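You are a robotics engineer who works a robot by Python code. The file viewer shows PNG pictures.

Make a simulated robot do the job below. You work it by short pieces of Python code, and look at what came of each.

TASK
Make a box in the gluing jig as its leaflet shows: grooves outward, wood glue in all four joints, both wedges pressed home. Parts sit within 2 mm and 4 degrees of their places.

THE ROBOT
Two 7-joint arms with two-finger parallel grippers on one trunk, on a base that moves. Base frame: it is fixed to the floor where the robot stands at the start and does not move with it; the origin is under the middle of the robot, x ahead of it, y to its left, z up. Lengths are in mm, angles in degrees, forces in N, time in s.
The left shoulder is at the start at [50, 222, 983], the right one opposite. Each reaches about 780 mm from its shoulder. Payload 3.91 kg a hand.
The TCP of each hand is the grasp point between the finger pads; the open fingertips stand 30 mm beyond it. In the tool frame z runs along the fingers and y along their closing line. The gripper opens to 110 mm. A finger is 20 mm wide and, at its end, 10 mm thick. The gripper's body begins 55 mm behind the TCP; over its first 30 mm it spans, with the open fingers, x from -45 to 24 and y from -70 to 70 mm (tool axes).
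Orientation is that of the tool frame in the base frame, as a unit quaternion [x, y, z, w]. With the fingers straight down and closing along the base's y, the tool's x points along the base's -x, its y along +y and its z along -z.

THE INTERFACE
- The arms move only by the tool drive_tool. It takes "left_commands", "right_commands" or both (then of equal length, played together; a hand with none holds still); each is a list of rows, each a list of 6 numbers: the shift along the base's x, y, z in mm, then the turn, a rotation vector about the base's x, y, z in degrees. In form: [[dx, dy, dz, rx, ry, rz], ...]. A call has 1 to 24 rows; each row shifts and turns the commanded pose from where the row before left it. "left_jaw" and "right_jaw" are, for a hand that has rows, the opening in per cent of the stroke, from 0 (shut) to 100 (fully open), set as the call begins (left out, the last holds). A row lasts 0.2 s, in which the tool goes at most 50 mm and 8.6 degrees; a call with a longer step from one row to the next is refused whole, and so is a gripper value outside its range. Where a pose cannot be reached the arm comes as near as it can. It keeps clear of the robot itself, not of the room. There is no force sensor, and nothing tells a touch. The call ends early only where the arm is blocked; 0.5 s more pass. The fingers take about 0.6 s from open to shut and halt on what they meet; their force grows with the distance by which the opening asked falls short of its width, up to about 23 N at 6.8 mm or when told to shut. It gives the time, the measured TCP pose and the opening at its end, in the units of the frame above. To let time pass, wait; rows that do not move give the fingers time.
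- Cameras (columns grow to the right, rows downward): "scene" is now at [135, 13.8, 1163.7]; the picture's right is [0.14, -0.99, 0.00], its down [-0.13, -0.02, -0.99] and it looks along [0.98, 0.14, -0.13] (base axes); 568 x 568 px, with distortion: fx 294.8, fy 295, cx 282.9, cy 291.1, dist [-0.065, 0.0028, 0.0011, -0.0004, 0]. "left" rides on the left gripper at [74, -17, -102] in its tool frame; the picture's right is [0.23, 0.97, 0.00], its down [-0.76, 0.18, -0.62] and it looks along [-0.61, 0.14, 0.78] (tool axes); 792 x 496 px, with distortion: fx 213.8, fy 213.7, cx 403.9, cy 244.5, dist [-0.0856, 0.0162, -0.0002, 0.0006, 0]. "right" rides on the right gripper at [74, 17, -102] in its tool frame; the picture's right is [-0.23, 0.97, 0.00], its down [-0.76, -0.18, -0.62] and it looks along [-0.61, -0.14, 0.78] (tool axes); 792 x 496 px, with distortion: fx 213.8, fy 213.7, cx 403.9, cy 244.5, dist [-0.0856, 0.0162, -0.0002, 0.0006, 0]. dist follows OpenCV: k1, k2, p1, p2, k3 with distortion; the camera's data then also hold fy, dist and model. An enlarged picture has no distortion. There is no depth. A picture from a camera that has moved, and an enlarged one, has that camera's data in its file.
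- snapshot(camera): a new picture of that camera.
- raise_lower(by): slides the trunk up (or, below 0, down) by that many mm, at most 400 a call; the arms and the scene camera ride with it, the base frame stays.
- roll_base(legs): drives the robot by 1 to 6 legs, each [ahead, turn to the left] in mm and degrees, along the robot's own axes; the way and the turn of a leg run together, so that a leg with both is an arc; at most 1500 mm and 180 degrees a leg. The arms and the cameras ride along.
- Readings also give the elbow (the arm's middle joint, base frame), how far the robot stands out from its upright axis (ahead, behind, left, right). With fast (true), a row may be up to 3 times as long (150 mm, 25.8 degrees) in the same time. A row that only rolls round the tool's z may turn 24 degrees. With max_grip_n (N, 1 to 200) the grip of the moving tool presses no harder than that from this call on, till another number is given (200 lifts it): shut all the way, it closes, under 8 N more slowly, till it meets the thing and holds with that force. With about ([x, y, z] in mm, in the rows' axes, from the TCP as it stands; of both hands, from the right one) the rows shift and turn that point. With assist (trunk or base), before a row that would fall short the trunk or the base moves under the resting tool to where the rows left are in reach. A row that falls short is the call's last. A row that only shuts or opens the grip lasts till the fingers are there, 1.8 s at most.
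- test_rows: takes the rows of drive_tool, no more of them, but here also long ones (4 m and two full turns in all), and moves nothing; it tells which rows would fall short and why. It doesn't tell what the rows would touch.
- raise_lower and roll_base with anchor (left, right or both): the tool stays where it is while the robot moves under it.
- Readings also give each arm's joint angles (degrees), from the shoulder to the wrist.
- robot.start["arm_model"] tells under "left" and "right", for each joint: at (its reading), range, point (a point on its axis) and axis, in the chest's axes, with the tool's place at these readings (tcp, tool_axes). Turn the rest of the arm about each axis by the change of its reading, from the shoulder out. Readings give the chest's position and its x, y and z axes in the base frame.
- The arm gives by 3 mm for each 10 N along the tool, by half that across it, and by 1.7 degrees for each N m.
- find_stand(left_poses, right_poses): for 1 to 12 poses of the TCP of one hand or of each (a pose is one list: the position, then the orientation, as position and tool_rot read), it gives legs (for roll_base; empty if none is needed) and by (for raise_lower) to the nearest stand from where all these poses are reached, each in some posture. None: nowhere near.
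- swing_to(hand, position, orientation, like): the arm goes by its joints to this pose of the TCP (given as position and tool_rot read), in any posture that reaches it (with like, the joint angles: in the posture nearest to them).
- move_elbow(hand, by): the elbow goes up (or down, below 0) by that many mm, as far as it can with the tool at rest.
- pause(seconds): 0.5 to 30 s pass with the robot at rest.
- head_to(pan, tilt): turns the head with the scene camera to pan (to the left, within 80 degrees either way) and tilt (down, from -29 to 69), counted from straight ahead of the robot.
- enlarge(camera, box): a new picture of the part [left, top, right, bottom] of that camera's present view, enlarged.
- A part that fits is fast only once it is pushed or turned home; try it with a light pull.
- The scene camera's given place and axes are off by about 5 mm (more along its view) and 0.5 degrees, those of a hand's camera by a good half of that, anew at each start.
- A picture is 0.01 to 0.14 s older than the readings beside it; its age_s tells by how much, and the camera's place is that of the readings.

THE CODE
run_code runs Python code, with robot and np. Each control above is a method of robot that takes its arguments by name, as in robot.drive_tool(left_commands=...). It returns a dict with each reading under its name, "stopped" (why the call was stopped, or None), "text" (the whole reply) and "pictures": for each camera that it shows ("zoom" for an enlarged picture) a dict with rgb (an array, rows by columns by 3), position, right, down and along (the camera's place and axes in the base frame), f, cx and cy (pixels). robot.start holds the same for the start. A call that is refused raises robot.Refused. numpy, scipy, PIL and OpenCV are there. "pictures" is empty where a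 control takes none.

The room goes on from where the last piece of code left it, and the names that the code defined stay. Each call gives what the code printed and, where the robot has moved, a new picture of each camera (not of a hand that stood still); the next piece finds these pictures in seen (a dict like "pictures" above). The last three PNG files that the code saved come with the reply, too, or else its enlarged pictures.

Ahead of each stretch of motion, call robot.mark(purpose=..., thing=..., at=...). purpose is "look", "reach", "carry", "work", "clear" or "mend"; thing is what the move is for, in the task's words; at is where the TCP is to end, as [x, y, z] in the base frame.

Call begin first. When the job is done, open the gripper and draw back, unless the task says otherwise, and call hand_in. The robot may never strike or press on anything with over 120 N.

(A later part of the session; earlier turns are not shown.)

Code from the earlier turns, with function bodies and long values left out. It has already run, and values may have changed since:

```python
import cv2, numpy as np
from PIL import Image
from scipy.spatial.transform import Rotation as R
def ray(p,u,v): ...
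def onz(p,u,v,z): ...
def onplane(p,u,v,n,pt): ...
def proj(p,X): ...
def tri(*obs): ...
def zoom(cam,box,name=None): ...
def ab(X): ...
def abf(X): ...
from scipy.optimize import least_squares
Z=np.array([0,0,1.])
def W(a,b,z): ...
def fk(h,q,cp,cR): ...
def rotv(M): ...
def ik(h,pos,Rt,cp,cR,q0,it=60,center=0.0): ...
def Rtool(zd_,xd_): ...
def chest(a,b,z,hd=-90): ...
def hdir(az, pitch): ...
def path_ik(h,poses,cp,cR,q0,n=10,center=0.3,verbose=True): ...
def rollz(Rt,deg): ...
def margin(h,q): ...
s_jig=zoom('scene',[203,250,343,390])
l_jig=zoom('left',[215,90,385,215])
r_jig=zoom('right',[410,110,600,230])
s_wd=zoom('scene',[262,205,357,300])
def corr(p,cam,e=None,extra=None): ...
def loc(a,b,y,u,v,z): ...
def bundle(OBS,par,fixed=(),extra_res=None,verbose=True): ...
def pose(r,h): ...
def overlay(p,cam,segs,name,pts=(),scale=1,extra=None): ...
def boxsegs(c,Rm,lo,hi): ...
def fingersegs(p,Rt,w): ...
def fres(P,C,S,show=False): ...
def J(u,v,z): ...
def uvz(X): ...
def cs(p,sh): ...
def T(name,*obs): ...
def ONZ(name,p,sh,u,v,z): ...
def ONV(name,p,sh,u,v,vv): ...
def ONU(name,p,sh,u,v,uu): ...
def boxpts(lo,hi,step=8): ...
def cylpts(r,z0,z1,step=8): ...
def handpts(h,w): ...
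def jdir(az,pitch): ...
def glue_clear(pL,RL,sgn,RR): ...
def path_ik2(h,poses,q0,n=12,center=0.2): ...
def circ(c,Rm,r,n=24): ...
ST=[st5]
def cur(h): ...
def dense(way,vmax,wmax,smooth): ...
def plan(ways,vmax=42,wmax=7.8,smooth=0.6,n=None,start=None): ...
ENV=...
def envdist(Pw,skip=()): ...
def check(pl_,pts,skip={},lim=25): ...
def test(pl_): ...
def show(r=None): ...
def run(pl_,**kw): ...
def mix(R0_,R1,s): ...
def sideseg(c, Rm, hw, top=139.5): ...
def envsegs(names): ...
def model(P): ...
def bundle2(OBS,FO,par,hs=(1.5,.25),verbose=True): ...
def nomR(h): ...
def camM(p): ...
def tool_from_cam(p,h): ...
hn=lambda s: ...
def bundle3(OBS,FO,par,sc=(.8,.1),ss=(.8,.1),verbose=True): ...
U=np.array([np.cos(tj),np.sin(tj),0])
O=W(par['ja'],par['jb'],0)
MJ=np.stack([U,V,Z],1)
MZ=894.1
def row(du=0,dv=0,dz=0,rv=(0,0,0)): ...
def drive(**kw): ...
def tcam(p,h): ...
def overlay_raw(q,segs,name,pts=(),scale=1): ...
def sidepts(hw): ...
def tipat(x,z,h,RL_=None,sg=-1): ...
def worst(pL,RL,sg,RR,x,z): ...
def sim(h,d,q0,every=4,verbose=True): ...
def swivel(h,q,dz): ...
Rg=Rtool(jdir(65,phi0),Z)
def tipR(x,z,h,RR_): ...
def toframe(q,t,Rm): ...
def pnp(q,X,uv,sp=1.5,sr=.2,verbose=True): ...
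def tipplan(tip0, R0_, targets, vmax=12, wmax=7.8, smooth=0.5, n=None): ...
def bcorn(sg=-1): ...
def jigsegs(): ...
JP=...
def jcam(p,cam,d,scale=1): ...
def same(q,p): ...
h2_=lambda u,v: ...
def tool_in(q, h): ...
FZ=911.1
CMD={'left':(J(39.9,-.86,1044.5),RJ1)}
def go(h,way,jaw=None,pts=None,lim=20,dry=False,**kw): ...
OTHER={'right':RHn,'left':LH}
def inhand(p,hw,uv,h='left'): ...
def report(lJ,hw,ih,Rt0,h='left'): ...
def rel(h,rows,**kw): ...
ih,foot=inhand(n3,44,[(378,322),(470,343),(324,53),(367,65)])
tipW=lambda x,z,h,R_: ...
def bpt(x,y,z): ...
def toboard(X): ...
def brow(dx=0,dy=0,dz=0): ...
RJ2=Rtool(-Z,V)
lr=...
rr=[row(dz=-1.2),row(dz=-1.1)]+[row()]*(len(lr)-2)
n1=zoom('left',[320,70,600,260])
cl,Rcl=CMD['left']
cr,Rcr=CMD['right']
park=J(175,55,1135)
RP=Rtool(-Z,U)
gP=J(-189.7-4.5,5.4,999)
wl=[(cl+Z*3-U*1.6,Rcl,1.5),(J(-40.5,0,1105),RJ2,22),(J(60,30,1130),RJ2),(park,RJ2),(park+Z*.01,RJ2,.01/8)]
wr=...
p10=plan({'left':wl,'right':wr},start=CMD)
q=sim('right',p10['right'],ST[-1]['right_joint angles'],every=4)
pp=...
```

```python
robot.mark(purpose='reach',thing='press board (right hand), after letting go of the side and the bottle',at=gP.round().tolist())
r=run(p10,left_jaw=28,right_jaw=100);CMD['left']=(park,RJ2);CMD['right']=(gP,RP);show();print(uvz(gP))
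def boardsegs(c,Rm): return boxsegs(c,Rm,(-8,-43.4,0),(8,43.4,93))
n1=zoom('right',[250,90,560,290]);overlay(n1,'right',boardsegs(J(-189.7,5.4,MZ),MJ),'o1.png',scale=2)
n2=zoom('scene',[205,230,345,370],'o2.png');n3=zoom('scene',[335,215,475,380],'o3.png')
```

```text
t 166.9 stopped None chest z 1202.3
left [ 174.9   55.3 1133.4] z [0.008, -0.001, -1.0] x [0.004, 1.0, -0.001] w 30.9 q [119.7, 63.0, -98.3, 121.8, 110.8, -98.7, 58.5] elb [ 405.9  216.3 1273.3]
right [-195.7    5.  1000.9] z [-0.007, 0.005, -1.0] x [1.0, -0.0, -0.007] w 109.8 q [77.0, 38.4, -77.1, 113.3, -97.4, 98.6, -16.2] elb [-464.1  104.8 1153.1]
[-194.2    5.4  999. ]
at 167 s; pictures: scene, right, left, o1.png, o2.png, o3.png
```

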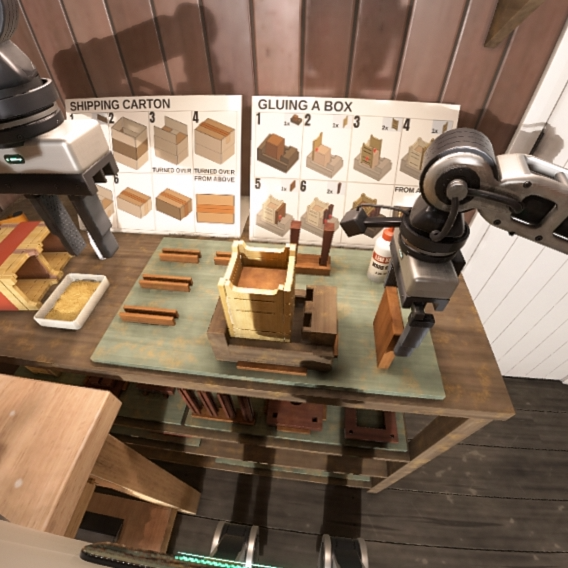

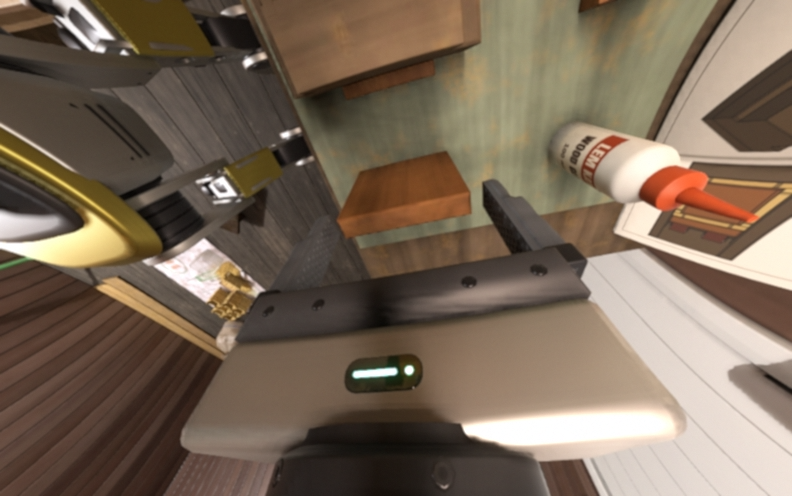

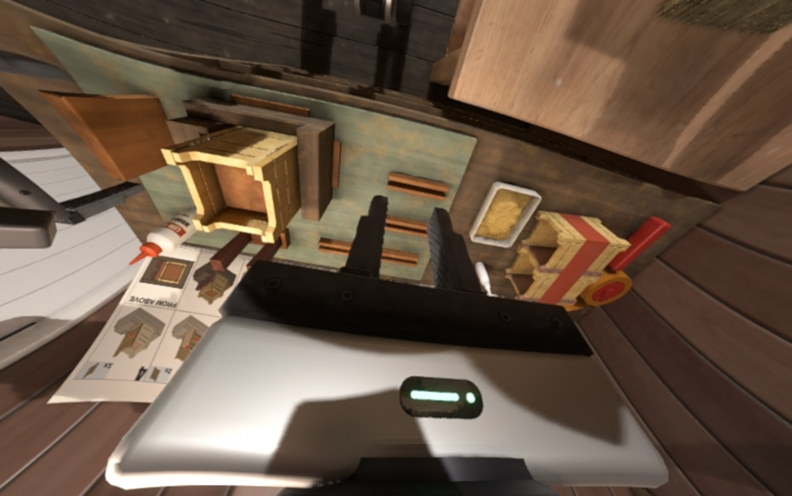

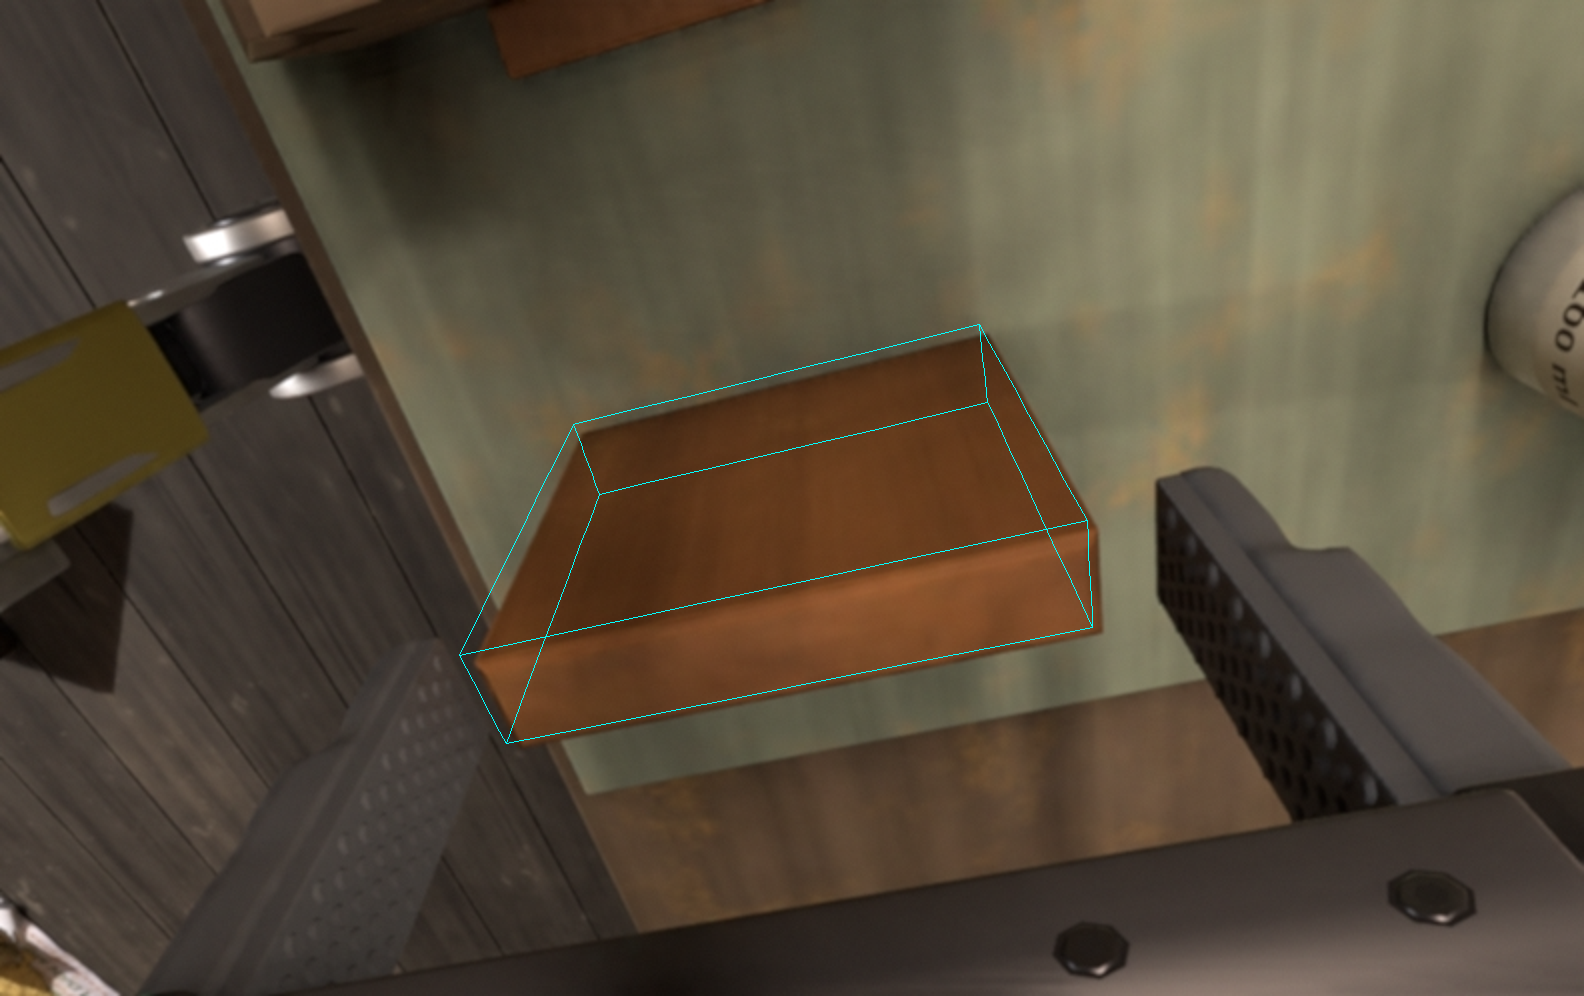

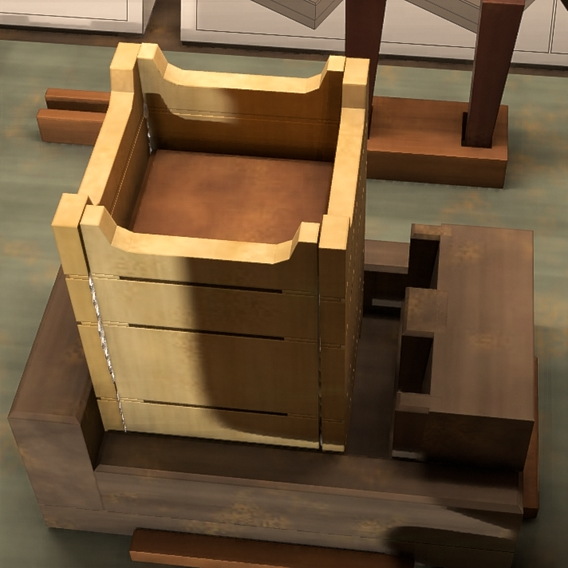

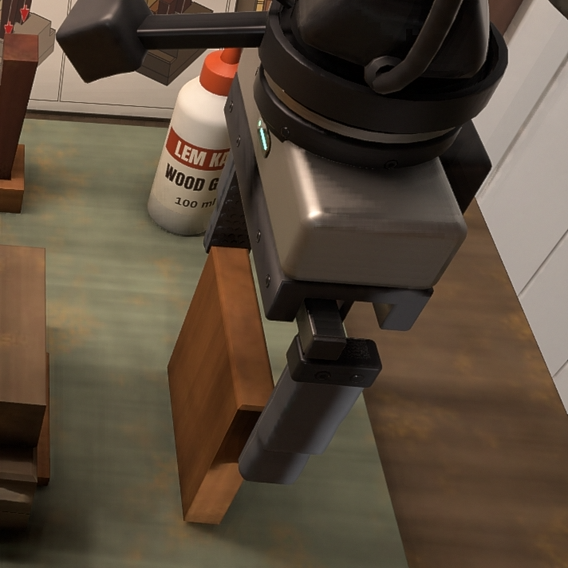

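```python
def fitobj(q,X,uv,e0,sig,c=(0,0,0)):
    X=np.array(X,float);c=np.array(c,float)
    f=lambda e:R.from_rotvec(np.radians(e[3:6])).apply(X-c)+c+e[:3]
    s=least_squares(lambda e:np.r_[(proj(q,f(e))-np.array(uv)).ravel()/1.2,(e-e0)/np.array(sig)],np.array(e0,float))
    print('fit',s.x,'res',np.abs(s.fun[:2*len(X)]).max().round(1));return s.x
PB=[[8,-43.4,0],[8,43.4,0],[-8,-43.4,0],[-8,43.4,0],[8,-43.4,91.4],[8,43.4,91.4]]
uv=[h2_(*x) for x in[(475,661),(1097,525),(521,746),(1102,632),(581,434),(986,335)]]
eb=fitobj(tcam(n1,'right'),PB,uv,[5,0,13,0,0,0],[3,3,2,.4,.4,.6])
```

```text
fit [ 5.6   0.17 12.91  0.03 -0.06 -0.11] res 0.6
at 167 s; pictures: none, as the robot has not moved
```

```python
r=rel('right',[row()]*3,right_jaw=0,max_grip_n=200);print(r['right_gripper_width'])
ENV.pop('board')
PBp=np.vstack([handpts('right',87),boxpts((-2.4,-43.4,11.4),(13.6,43.4,106),5)])
hovP=J(-56-5.6+1,0,979+105.8-1.5)
wayP=[(gP+Z*60,RP,28),(J(-150,3,1098),RP),(J(-80,0,1095),RP,30),(hovP,RP,9)]
OTHER['left']=handpts('left',30)
p=go('right',wayP,pts=PBp,dry=True)
print([round(envdist(a+PBp@b.T)['block']) for a,b in zip(p['right']['p'],p['right']['R'])])
if r['right_gripper_width']>80:
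    robot.mark(purpose='carry',thing='press board to the jig',at=hovP.round().tolist())
    r=go('right',wayP)
    n1=zoom('right',[200,20,560,290],'o1.png');n2=zoom('scene',[205,230,355,380]);overlay(n2,'scene',jigsegs(),'o2.png',scale=2);n3=zoom('left',[90,80,310,260],'o3.png')
```

```text
86.8
right 11 rows, max 34.7 0.0 {'mat': (0.0, 0), 'table': (13.0, 0), 'block': (4.7, 11), 'W2': (2.2, 11), 'core': (11.5, 11), 'NB': (11.0, 11), 'NF': (11.0, 11)}
hands [204, 202, 196, 187, 167, 137, 107, 82, 68, 61, 56, 55]
right end [ 89.  12. -75.  96. -90. 105.  -6.] elbow [-335.3   48.7 1199.7] margin 8 min|j6| 99 err 0.0 step 6
[72, 72, 72, 69, 52, 27, 18, 16, 13, 8, 5, 5]
right end [ 89.  12. -75.  96. -90. 105.  -6.] elbow [-335.3   48.7 1199.7] margin 8 min|j6| 99 err 0.0 step 6
t 170.3 stopped None chest z 1202.7
left [ 174.8   55.3 1133.4] z [0.008, -0.001, -1.0] x [0.004, 1.0, -0.001] w 30.9 q [119.7, 63.1, -98.4, 121.9, 110.8, -98.7, 58.6] elb [ 405.9  216.3 1273.3]
right [ -59.9   -0.7 1085.5] z [-0.007, 0.005, -1.0] x [1.0, -0.0, -0.007] w 86.8 q [96.8, 13.2, -84.2, 95.1, -82.5, 96.9, -6.7] elb [-342.6   51.5 1241. ]
target [ -60.6    0.  1083.3]
at 170 s; pictures: scene, right, o1.png, o2.png, o3.png
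```

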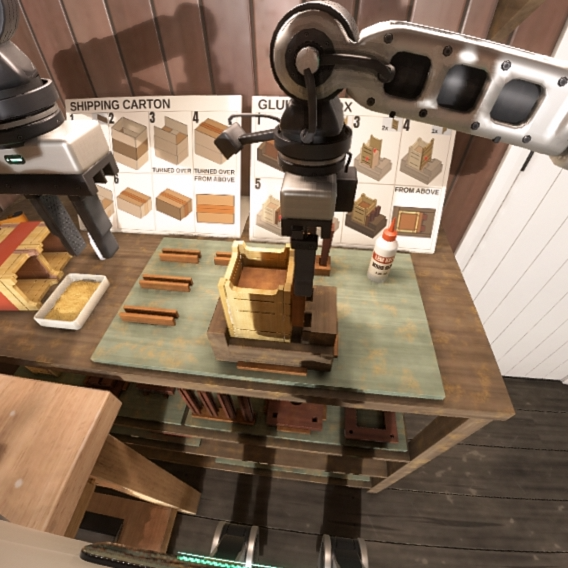

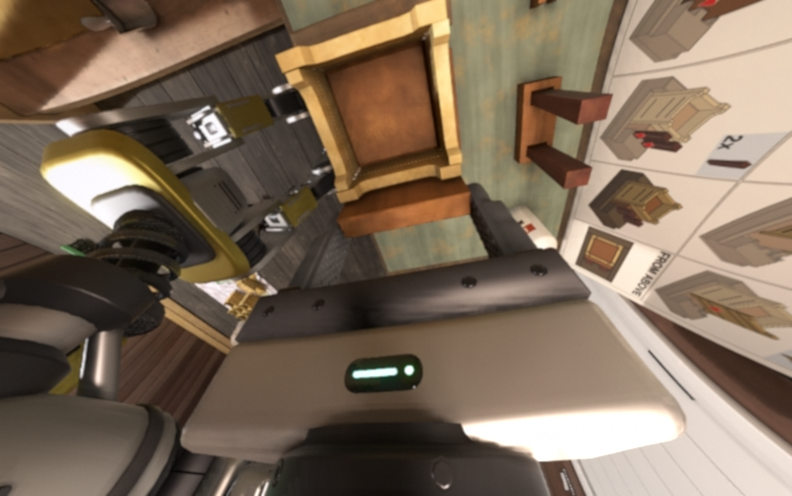

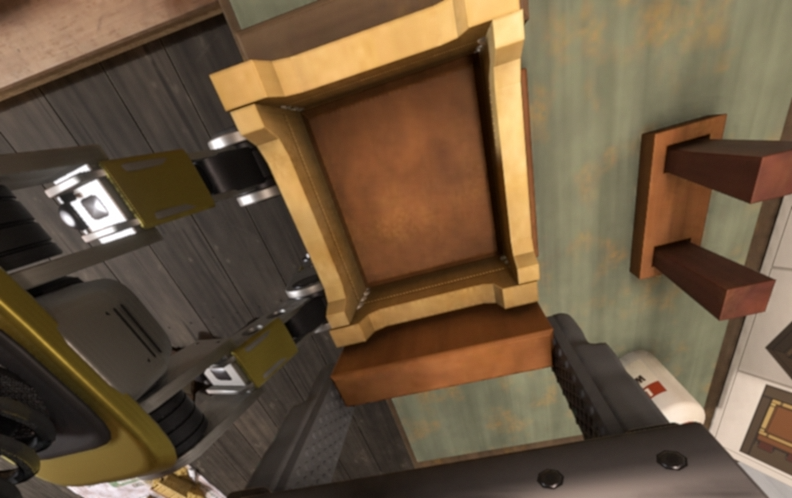

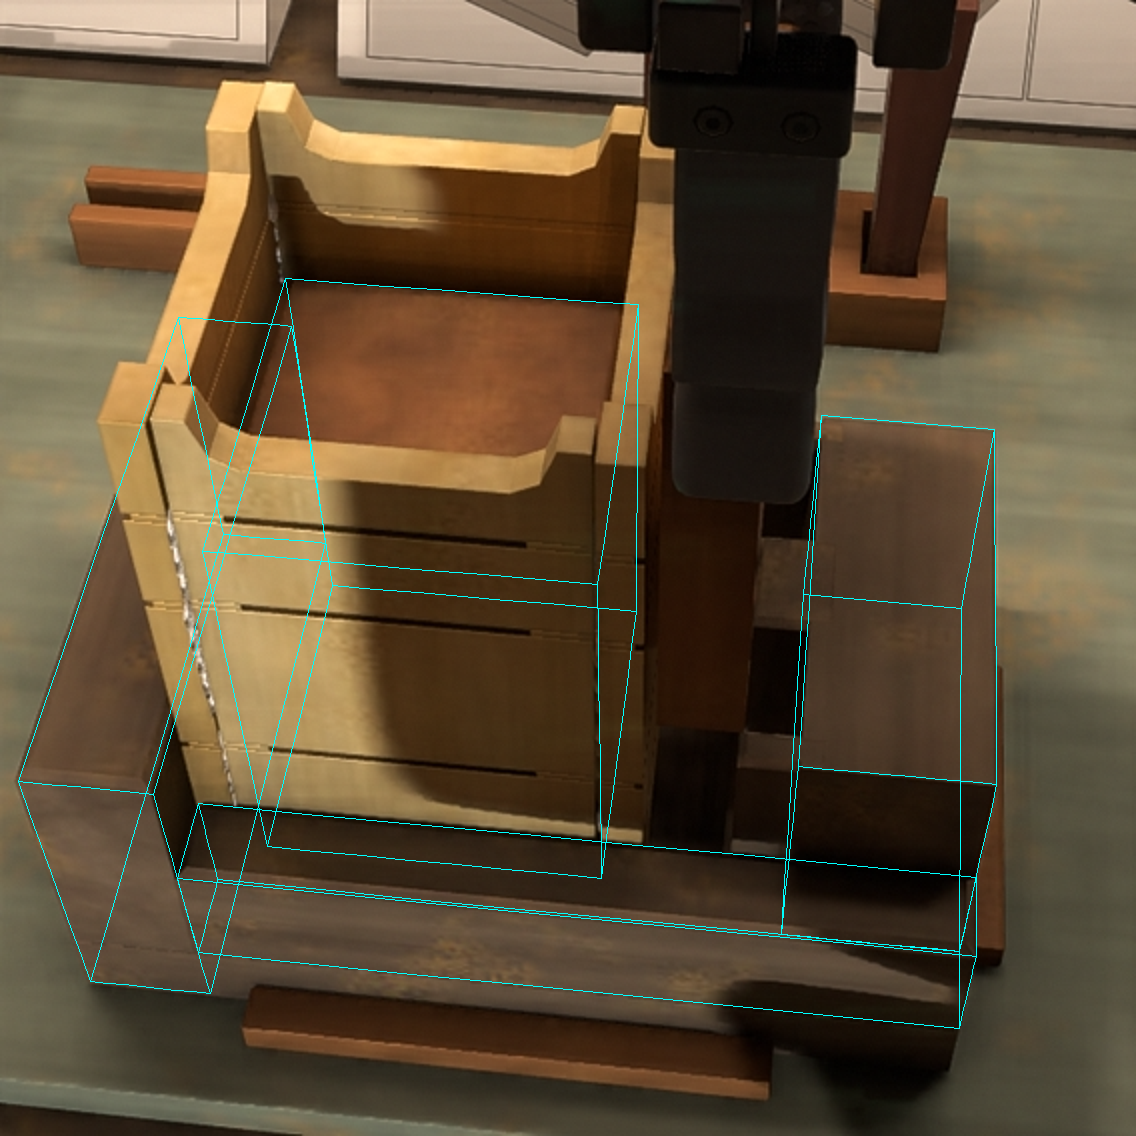

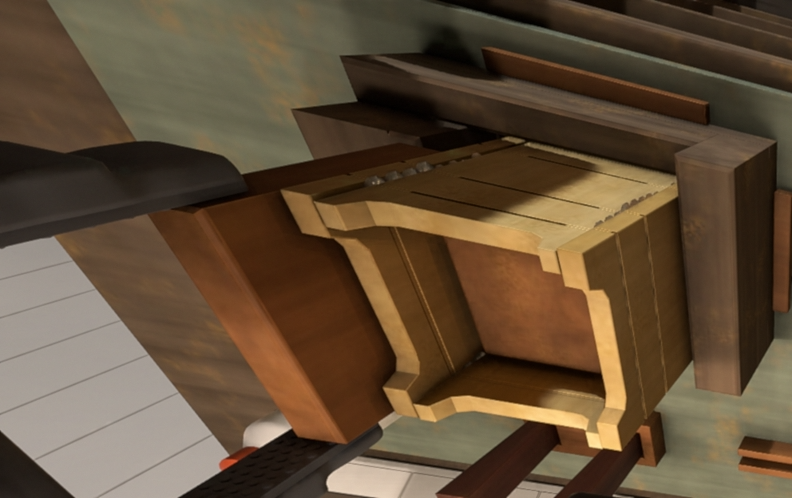

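```python
sJ=jcam(n2,'scene',dict(wOF=(18,780),kOF=(997,785),kOB=(994,430)),2)
lJ=jcam(n3,'left',dict(wOF=(743,178),wOB=(740,396),kOF=(292,109),bFL=(777,142)))
for n,a_,b_ in(('W1OF',(97,420),(583,256)),('W2OF',(648,466),(282,190)),('W2IF',(597,461),(313,193))): print(n,tri((sJ,*h2_(*a_)),(lJ,*b_)))
print('board foot',onplane(sJ,*h2_(656,726),[0,1,0],[0,43,0]),onplane(sJ,*h2_(746,731),[0,1,0],[0,43,0]))
print('W2 foot',onplane(sJ,*h2_(642,843),[0,1,0],[0,44.5,0]),'block in',onplane(sJ,*h2_(734,838),[0,1,0],[0,44.5,0]),onplane(sJ,*h2_(738,769),[0,1,0],[0,44.5,0]))
n4=zoom('right',[265,20,490,215],'o1.png');n5=zoom('right',[500,65,632,200],'o2.png');n6=zoom('scene',[262,275,357,370])
Image.fromarray((255*(n6['rgb']/255.)**.55).astype(np.uint8)).save('o3.png')
```

```text
pnp [ 0.03  0.03  0.2  -0.    0.    0.  ] res 0.1
pnp [-2.41  0.86 -0.86 -0.09 -0.16  0.27] res 5.7
W1OF (array([  44.17,   45.8 , 1053.1 ]), [0.1, 0.1])
W2OF (array([ -44.9 ,   45.79, 1052.14]), [0.2, 0.2])
W2IF (array([ -36.61,   46.26, 1051.97]), [0.9, 0.9])
board foot [-46.84  43.   978.19] [-63.33  43.   979.15]
W2 foot [-44.66  44.5  940.53] block in [-62.52  44.5  945.41] [-62.38  44.5  968.95]
at 170 s; pictures: o1.png, o2.png, o3.png
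```

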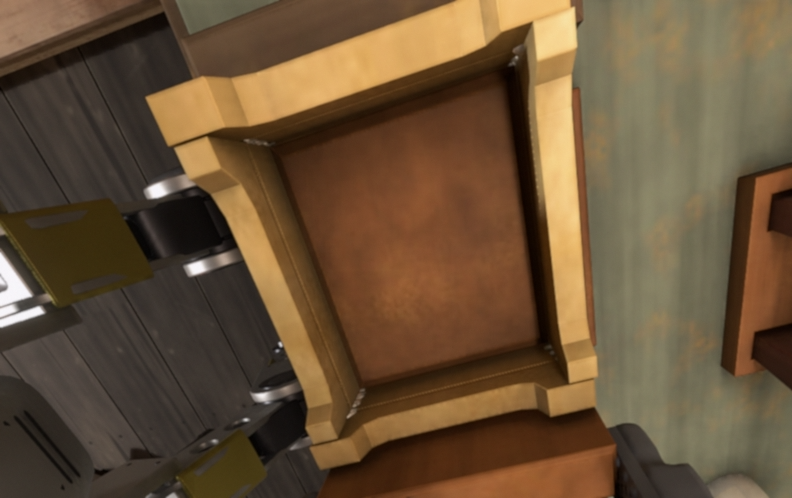

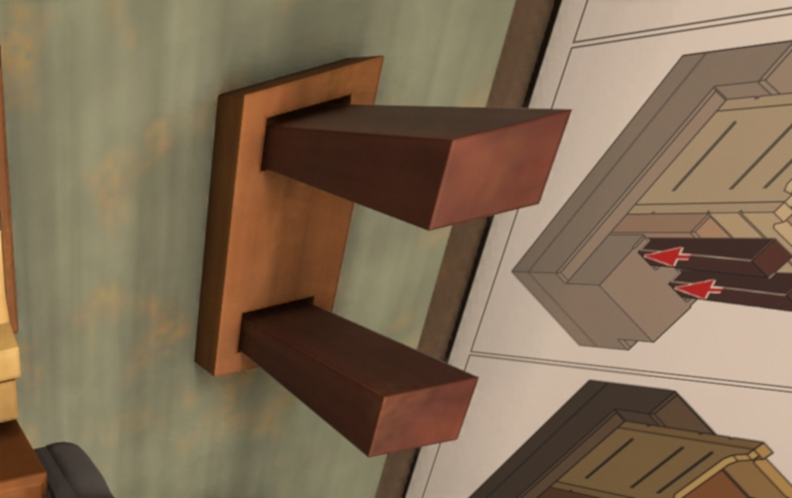

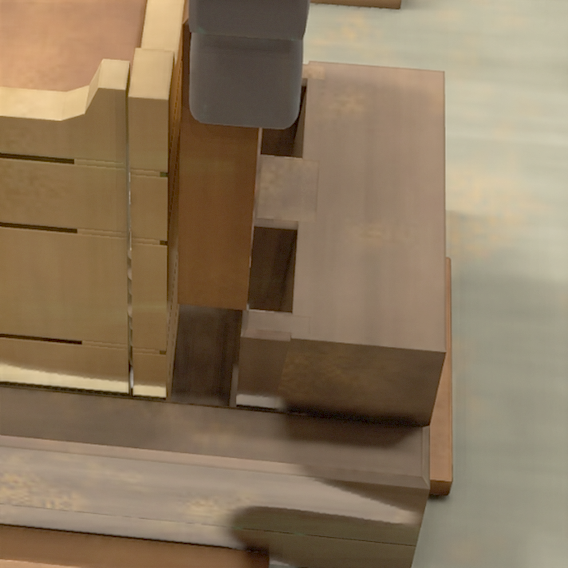

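```python
JP.update(W1OF=(44.2,44.5,1051.3),W1IF=(36.2,44.5,1051.3),W1IB=(36.2,-43.5,1051.3),W2IF=(-36.7,44.5,1051.3),W2OF=(-44.7,44.5,1051.3),W2OB=(-44.7,-43.5,1051.3),W2IB=(-36.7,-43.5,1051.3),hFL=(-13.5,-142.5,914.5),hFR=(-103.5,-142.5,914.5))
rJ=jcam(n4,'right',dict(W1OF=(146,97),W1IF=(168,148),W1IB=(575,8),W2IF=(310,447),W2OF=(321,470),W2OB=(596,408),W2IB=(595,378)))
t_,Rt_=tool_in(rJ,'right');print(t_,np.degrees(rotv(Rt_@(MJ.T@RP).T)))
for x in([5.6,-43.2,105.8],[5.6,43.6,105.8],[5.6,0.2,12]): print(t_+Rt_@np.array(x))
q5=same(rJ,n5);sw=toframe(cs(s_wd,'s5'),O,MJ)
for n,a_,b_ in(('1FL',(451,140),(168,141)),('1BL',(571,110),(175,95)),('1FR',(428,230),(228,143)),('1BR',(538,203),(235,97)),('2FL',(384,397),(368,152)),('2BL',(478,377),(371,107))): print(n,tri((q5,*a_),(sw,*b_)))
print(onplane(q5,368,457,[0,0,1],[0,0,998.5]),onplane(q5,458,438,[0,0,1],[0,0,998.5]))
```

```text
pnp [ 0.95  0.53 -0.7  -0.05  0.06  0.01] res 3.1
[ -60.03   -0.19 1084.8 ] [0.14 0.35 0.02]
[-55.09  43.26 979.07]
[-55.06 -43.54 978.87]
[ -54.5    -0.36 1072.77]
1FL (array([ -24.81, -153.43,  997.9 ]), [0.4, 0.4])
1BL (array([ -24.79, -177.66,  997.8 ]), [0.1, 0.1])
1FR (array([ -42.84, -153.15,  998.7 ]), [0.3, 0.3])
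1BR (array([ -43.06, -177.69,  998.03]), [0.5, 0.5])
2FL (array([ -84.55, -153.52,  998.41]), [0.1, 0.1])
2BL (array([ -85.05, -178.24,  997.25]), [0.1, 0.1])
[-102.66 -153.4   998.5 ] [-102.35 -177.53  998.5 ]
at 170 s; pictures: none, as the robot has not moved
```

```python
robot.mark(purpose='carry',thing='press board into the jig',at=J(-59,0,1017).round().tolist())
r=rel('right',[row(.9,.35,-1,(-.14,-.3,0)),row(dz=-3),row(dz=-4),row(dz=-5),row(dz=-7),row(dz=-8),row(dz=-8),row(dz=-7),row(dz=-7),row(dz=-7),row(dz=-6),row(dz=-4),row(dz=-2),row()]);show()
n4=zoom('right',[230,0,520,240],'o1.png');n6=zoom('scene',[230,250,360,380])
Image.fromarray((255*(n6['rgb']/255.)**.6).astype(np.uint8)).save('o3.png')
print(tool_in(toframe(corr(n4,'right'),O,MJ),'right')[0])
```

```text
t 173.1 stopped None chest z 1202.5
left [ 173.8   55.3 1134.9] z [0.008, -0.001, -1.0] x [0.004, 1.0, -0.001] w 30.9 q [119.7, 63.1, -98.4, 121.9, 110.8, -98.6, 58.6] elb [ 405.9  216.3 1273.3]
right [ -59.1   -1.4 1023.3] z [0.009, 0.011, -1.0] x [1.0, 0.002, 0.009] w 86.8 q [90.4, 13.8, -88.8, 96.3, -88.7, 90.8, -7.0] elb [-345.5   47.9 1204.6]
[ -60.7    -1.55 1022.67]
at 173 s; pictures: scene, right, o1.png, o3.png
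```

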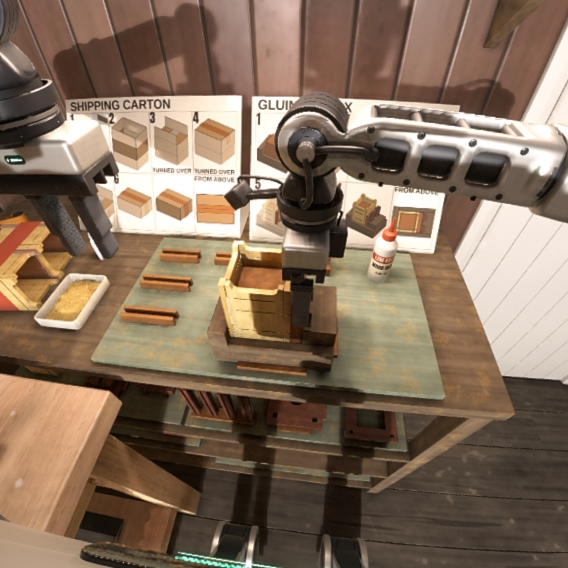

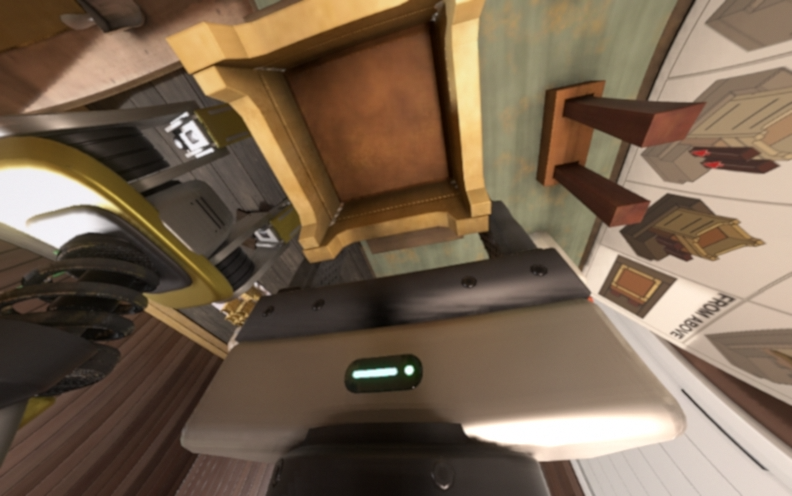

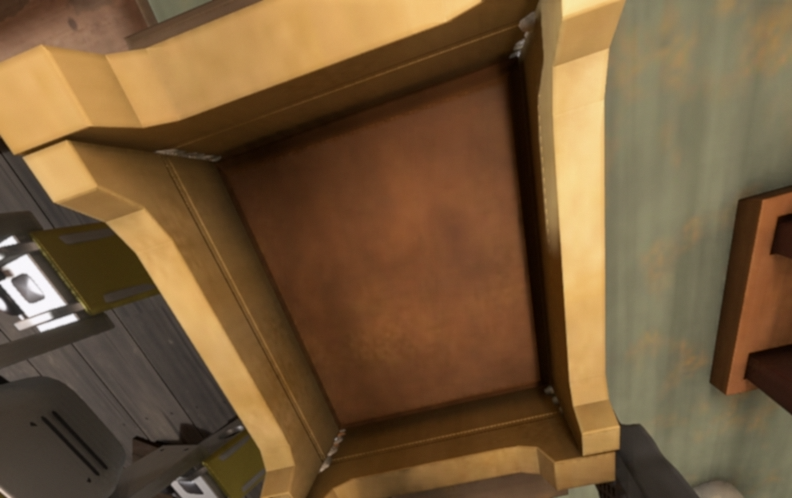

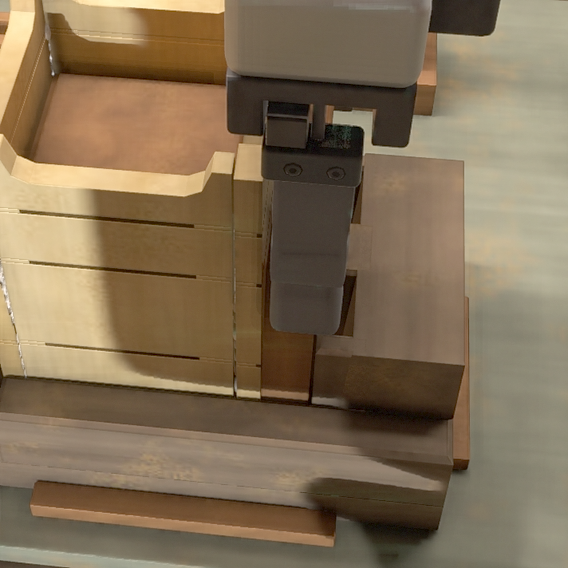

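```python
def gam(p,name,box=None,s=3,g=.5):
    a=p['rgb'] if box is None else p['rgb'][box[1]:box[3],box[0]:box[2]]
    Image.fromarray((255*(a/255.)**g).astype(np.uint8)).resize((a.shape[1]*s,a.shape[0]*s),Image.BICUBIC).save(name)
gam(l_jig,'o1.png',(190,90,430,400),3);gam(s_jig,'o2.png',(300,120,560,420),3);gam(r_jig,'o3.png',(90,170,340,480),3)
import os;print(sorted(os.listdir('.'))[-60:])
```

```text
['.link', '.mark', '.new', '.shown', 'L5.png', 'L6.png', 'now.json', 'o1.png', 'o2.png', 'o3.png', 'pics', 'printed.txt']
at 173 s; pictures: o1.png, o2.png, o3.png
```

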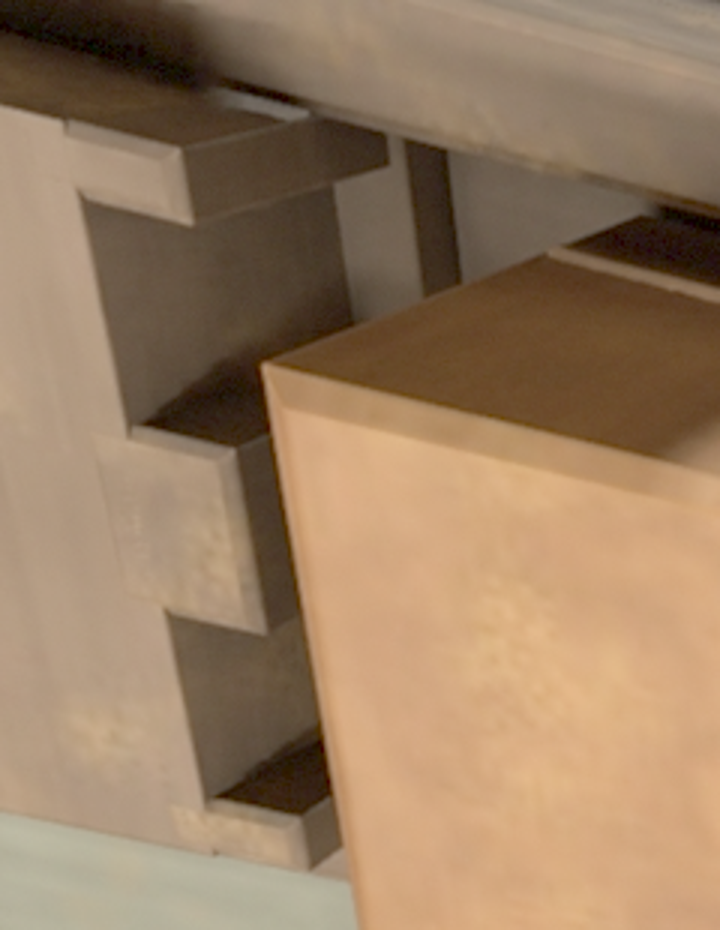

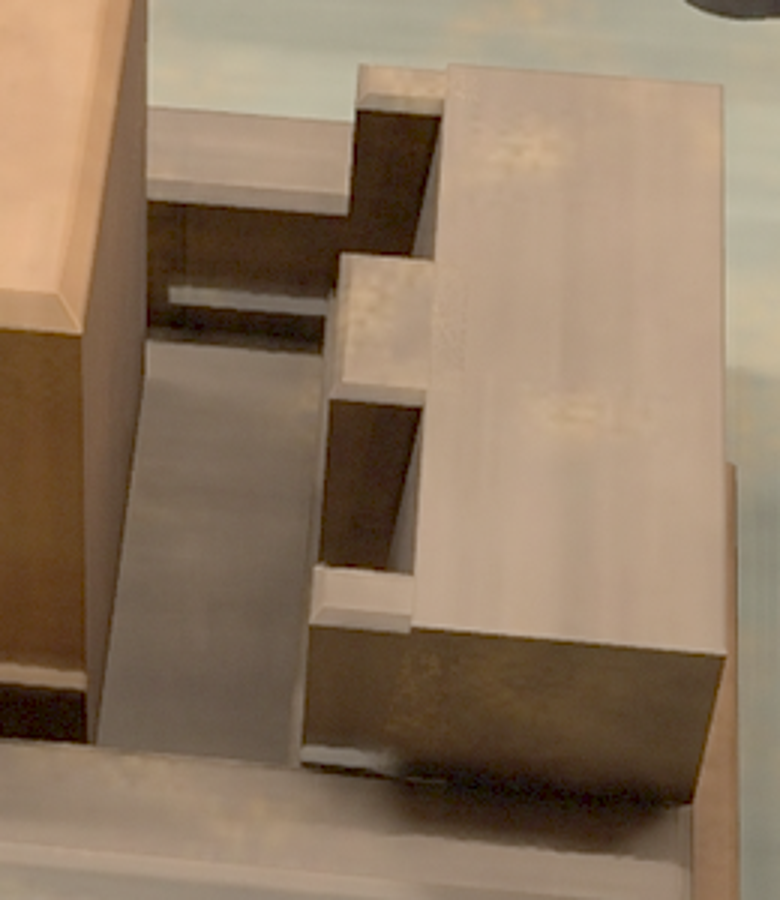

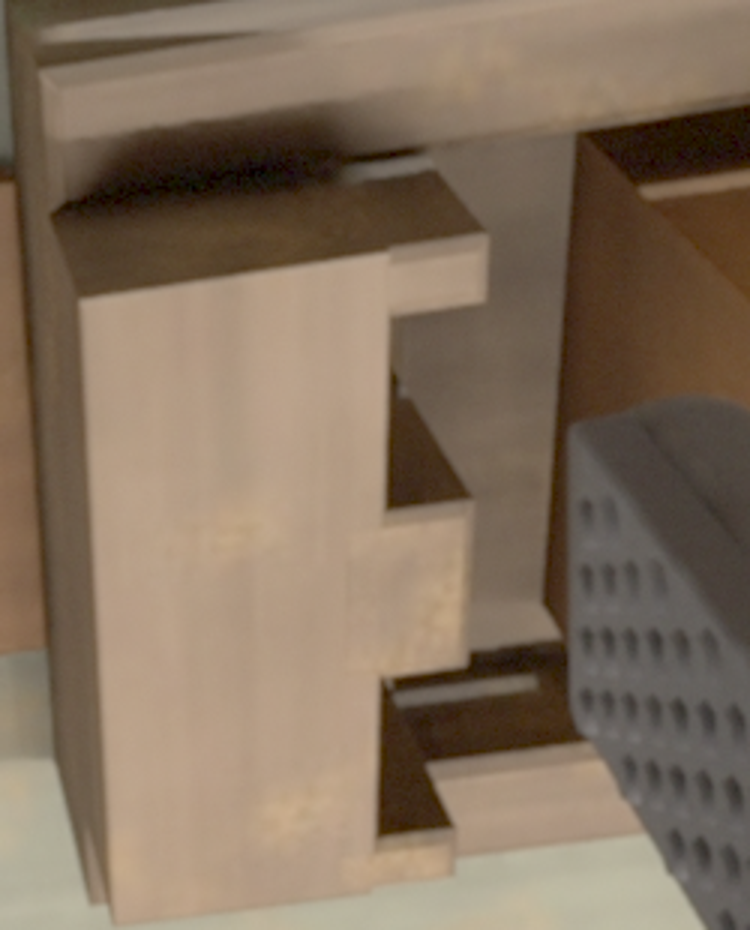

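```python
ql_=toframe(cs(l_jig,'l5'),O,MJ);qs_=toframe(cs(s_jig,'s5'),O,MJ);qr_=toframe(cs(r_jig,'r5'),O,MJ)
f3=lambda u,v,o:((u+.5)/3-.5+o[0],(v+.5)/3-.5+o[1])
a=onplane(ql_,*f3(388,165,(190,90)),[1,0,0],[-62.3,0,0]);print('rib foot',a,'rib top',onplane(ql_,*f3(193,222,(190,90)),[0,0,1],[0,0,969.5]), onplane(ql_,*f3(388,165,(190,90)),[0,1,0],[0,37,0]))
b=onplane(ql_,*f3(415,220,(190,90)),[0,0,1],[0,0,a[2]]);print('ledge edge',b)
print('ledge foot',onplane(ql_,*f3(454,220,(190,90)),[1,0,0],[b[0],0,0]),onplane(ql_,*f3(454,220,(190,90)),[0,0,1],[0,0,911]))
print('strip',tri((qs_,*f3(171,288,(300,120))),(qr_,*f3(538,692,(90,170)))),tri((qs_,*f3(170,302,(300,120))),(qr_,*f3(538,675,(90,170)))))
print('floor corner',tri((qs_,*f3(148,340,(300,120))),(qr_,*f3(560,640,(90,170)))))
print('core foot',onplane(qs_,*f3(120,580,(300,120)),[1,0,0],[-35.5,0,0]),onplane(qr_,*f3(560,370,(90,170)),[1,0,0],[-35.5,0,0]))
```

```text
rib foot [-62.3   37.01 924.92] rib top [-63.02  36.77 969.5 ] [-62.31  37.   924.9 ]
ledge edge [-59.71  31.06 924.92]
ledge foot [-59.71  29.46 914.3 ] [-61.3   28.57 911.  ]
strip (array([-37.51, -46.29, 919.39]), [0.5, 0.5]) (array([-37.74, -43.17, 919.84]), [0.4, 0.4])
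floor corner (array([-34.76, -38.05, 918.05]), [1.0, 1.0])
core foot [-35.5    0.75 912.72] [-35.5    2.01 913.  ]
at 173 s; pictures: none, as the robot has not moved
```

```python
n6=zoom('scene',[255,265,350,360]);gam(n6,'o1.png',(130,60,430,480),3,.6)
q=toframe(corr(n6,'scene'),O,MJ)
for z_ in(1004,1010,1018): print(z_,(proj(q,[-45,43.4,z_])[0]-[130,60])*3)
n7=zoom('left',[130,100,262,200]);gam(n7,'o2.png',None,1,.6)
print(sorted(os.listdir('pics'))[:12],len(os.listdir('pics')),[list(r['pictures']) for r in ST[-3:]])
```

```text
1004 [243.34 705.97]
1010 [244.03 655.58]
1018 [244.97 586.54]
['000_left.json', '000_left.png', '000_right.json', '000_right.png', '000_scene.json', '000_scene.png', '001_left.json', '001_left.png', '001_right.json', '001_right.png', '001_scene.json', '001_scene.png'] 640 [[], [], []]
at 173 s; pictures: o1.png, o2.png
```

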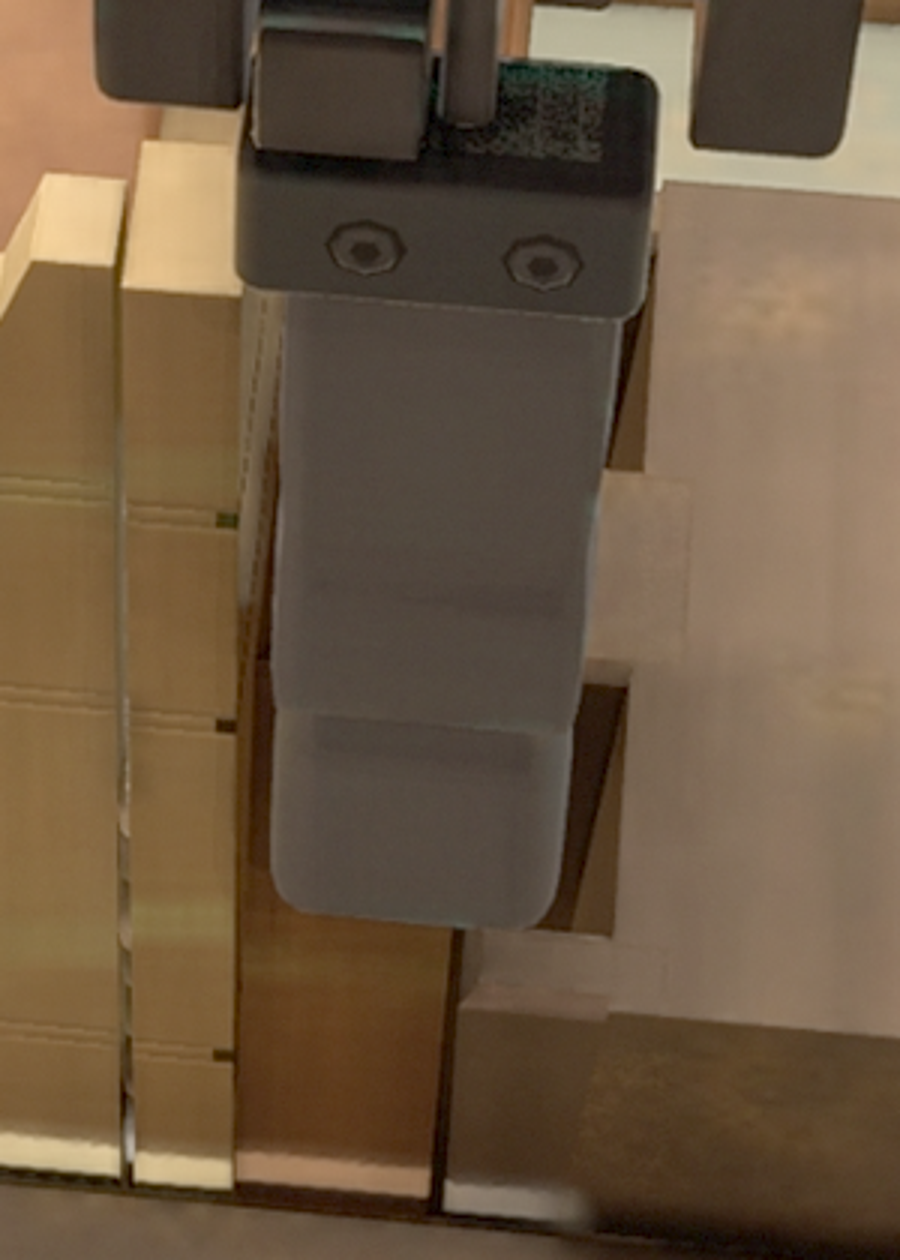

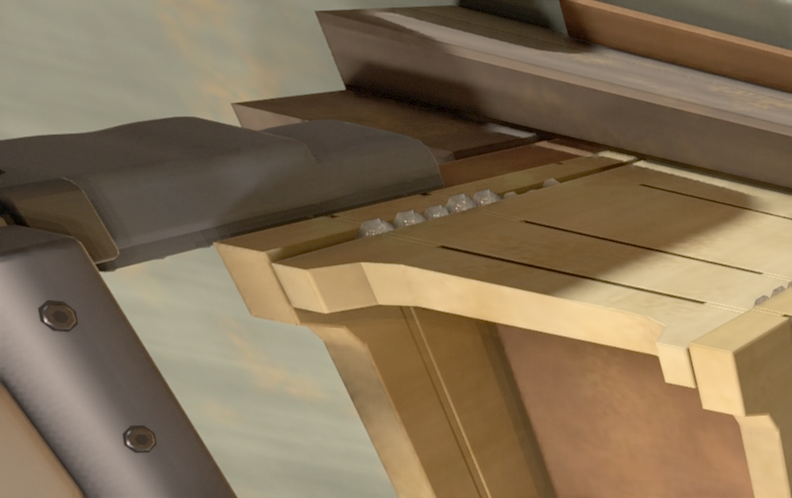

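```python
import json,glob
for f in sorted(glob.glob('pics/*zoom.json')):
    d=json.load(open(f))
    p=np.array(d['position']); u_=uvz(p)
    if abs(u_[0]-23)<8 and abs(u_[1]-72)<10: print(f,u_,d['f'],d['cx'],d['cy'])
print(d.keys())
```

```text
pics/155_zoom.json [  26.6   74.2 1219.6] 633.3 542.0 600.8
pics/157_zoom.json [  26.6   74.2 1219.6] 1162.9 326.0 918.8
pics/160_zoom.json [  21.6   74.7 1169.7] 854.8 370.2 676.9
pics/164_zoom.json [  23.4   74.5 1150.9] 854.8 370.2 676.9
pics/167_zoom.json [  23.4   74.5 1150.9] 760.4 450.9 567.5
pics/171_zoom.json [  23.4   74.4 1150.9] 1087.2 936.2 918.6
dict_keys(['position', 'right', 'down', 'along', 'f', 'cx', 'cy', 'age_s'])
at 173 s; pictures: none, as the robot has not moved
```

```python
def load(n):
    d=json.load(open(f'pics/{n}_zoom.json'));d={k:(np.array(v) if isinstance(v,list) else v) for k,v in d.items()};d['rgb']=np.array(Image.open(f'pics/{n}_zoom.png').convert('RGB'));return d
pa=load('155');pb_=load('171')
gam(pa,'o1.png',(200,100,400,420),4);gam(pb_,'o2.png',(280,110,520,420),4)
```

```text
at 173 s; pictures: o1.png, o2.png
```

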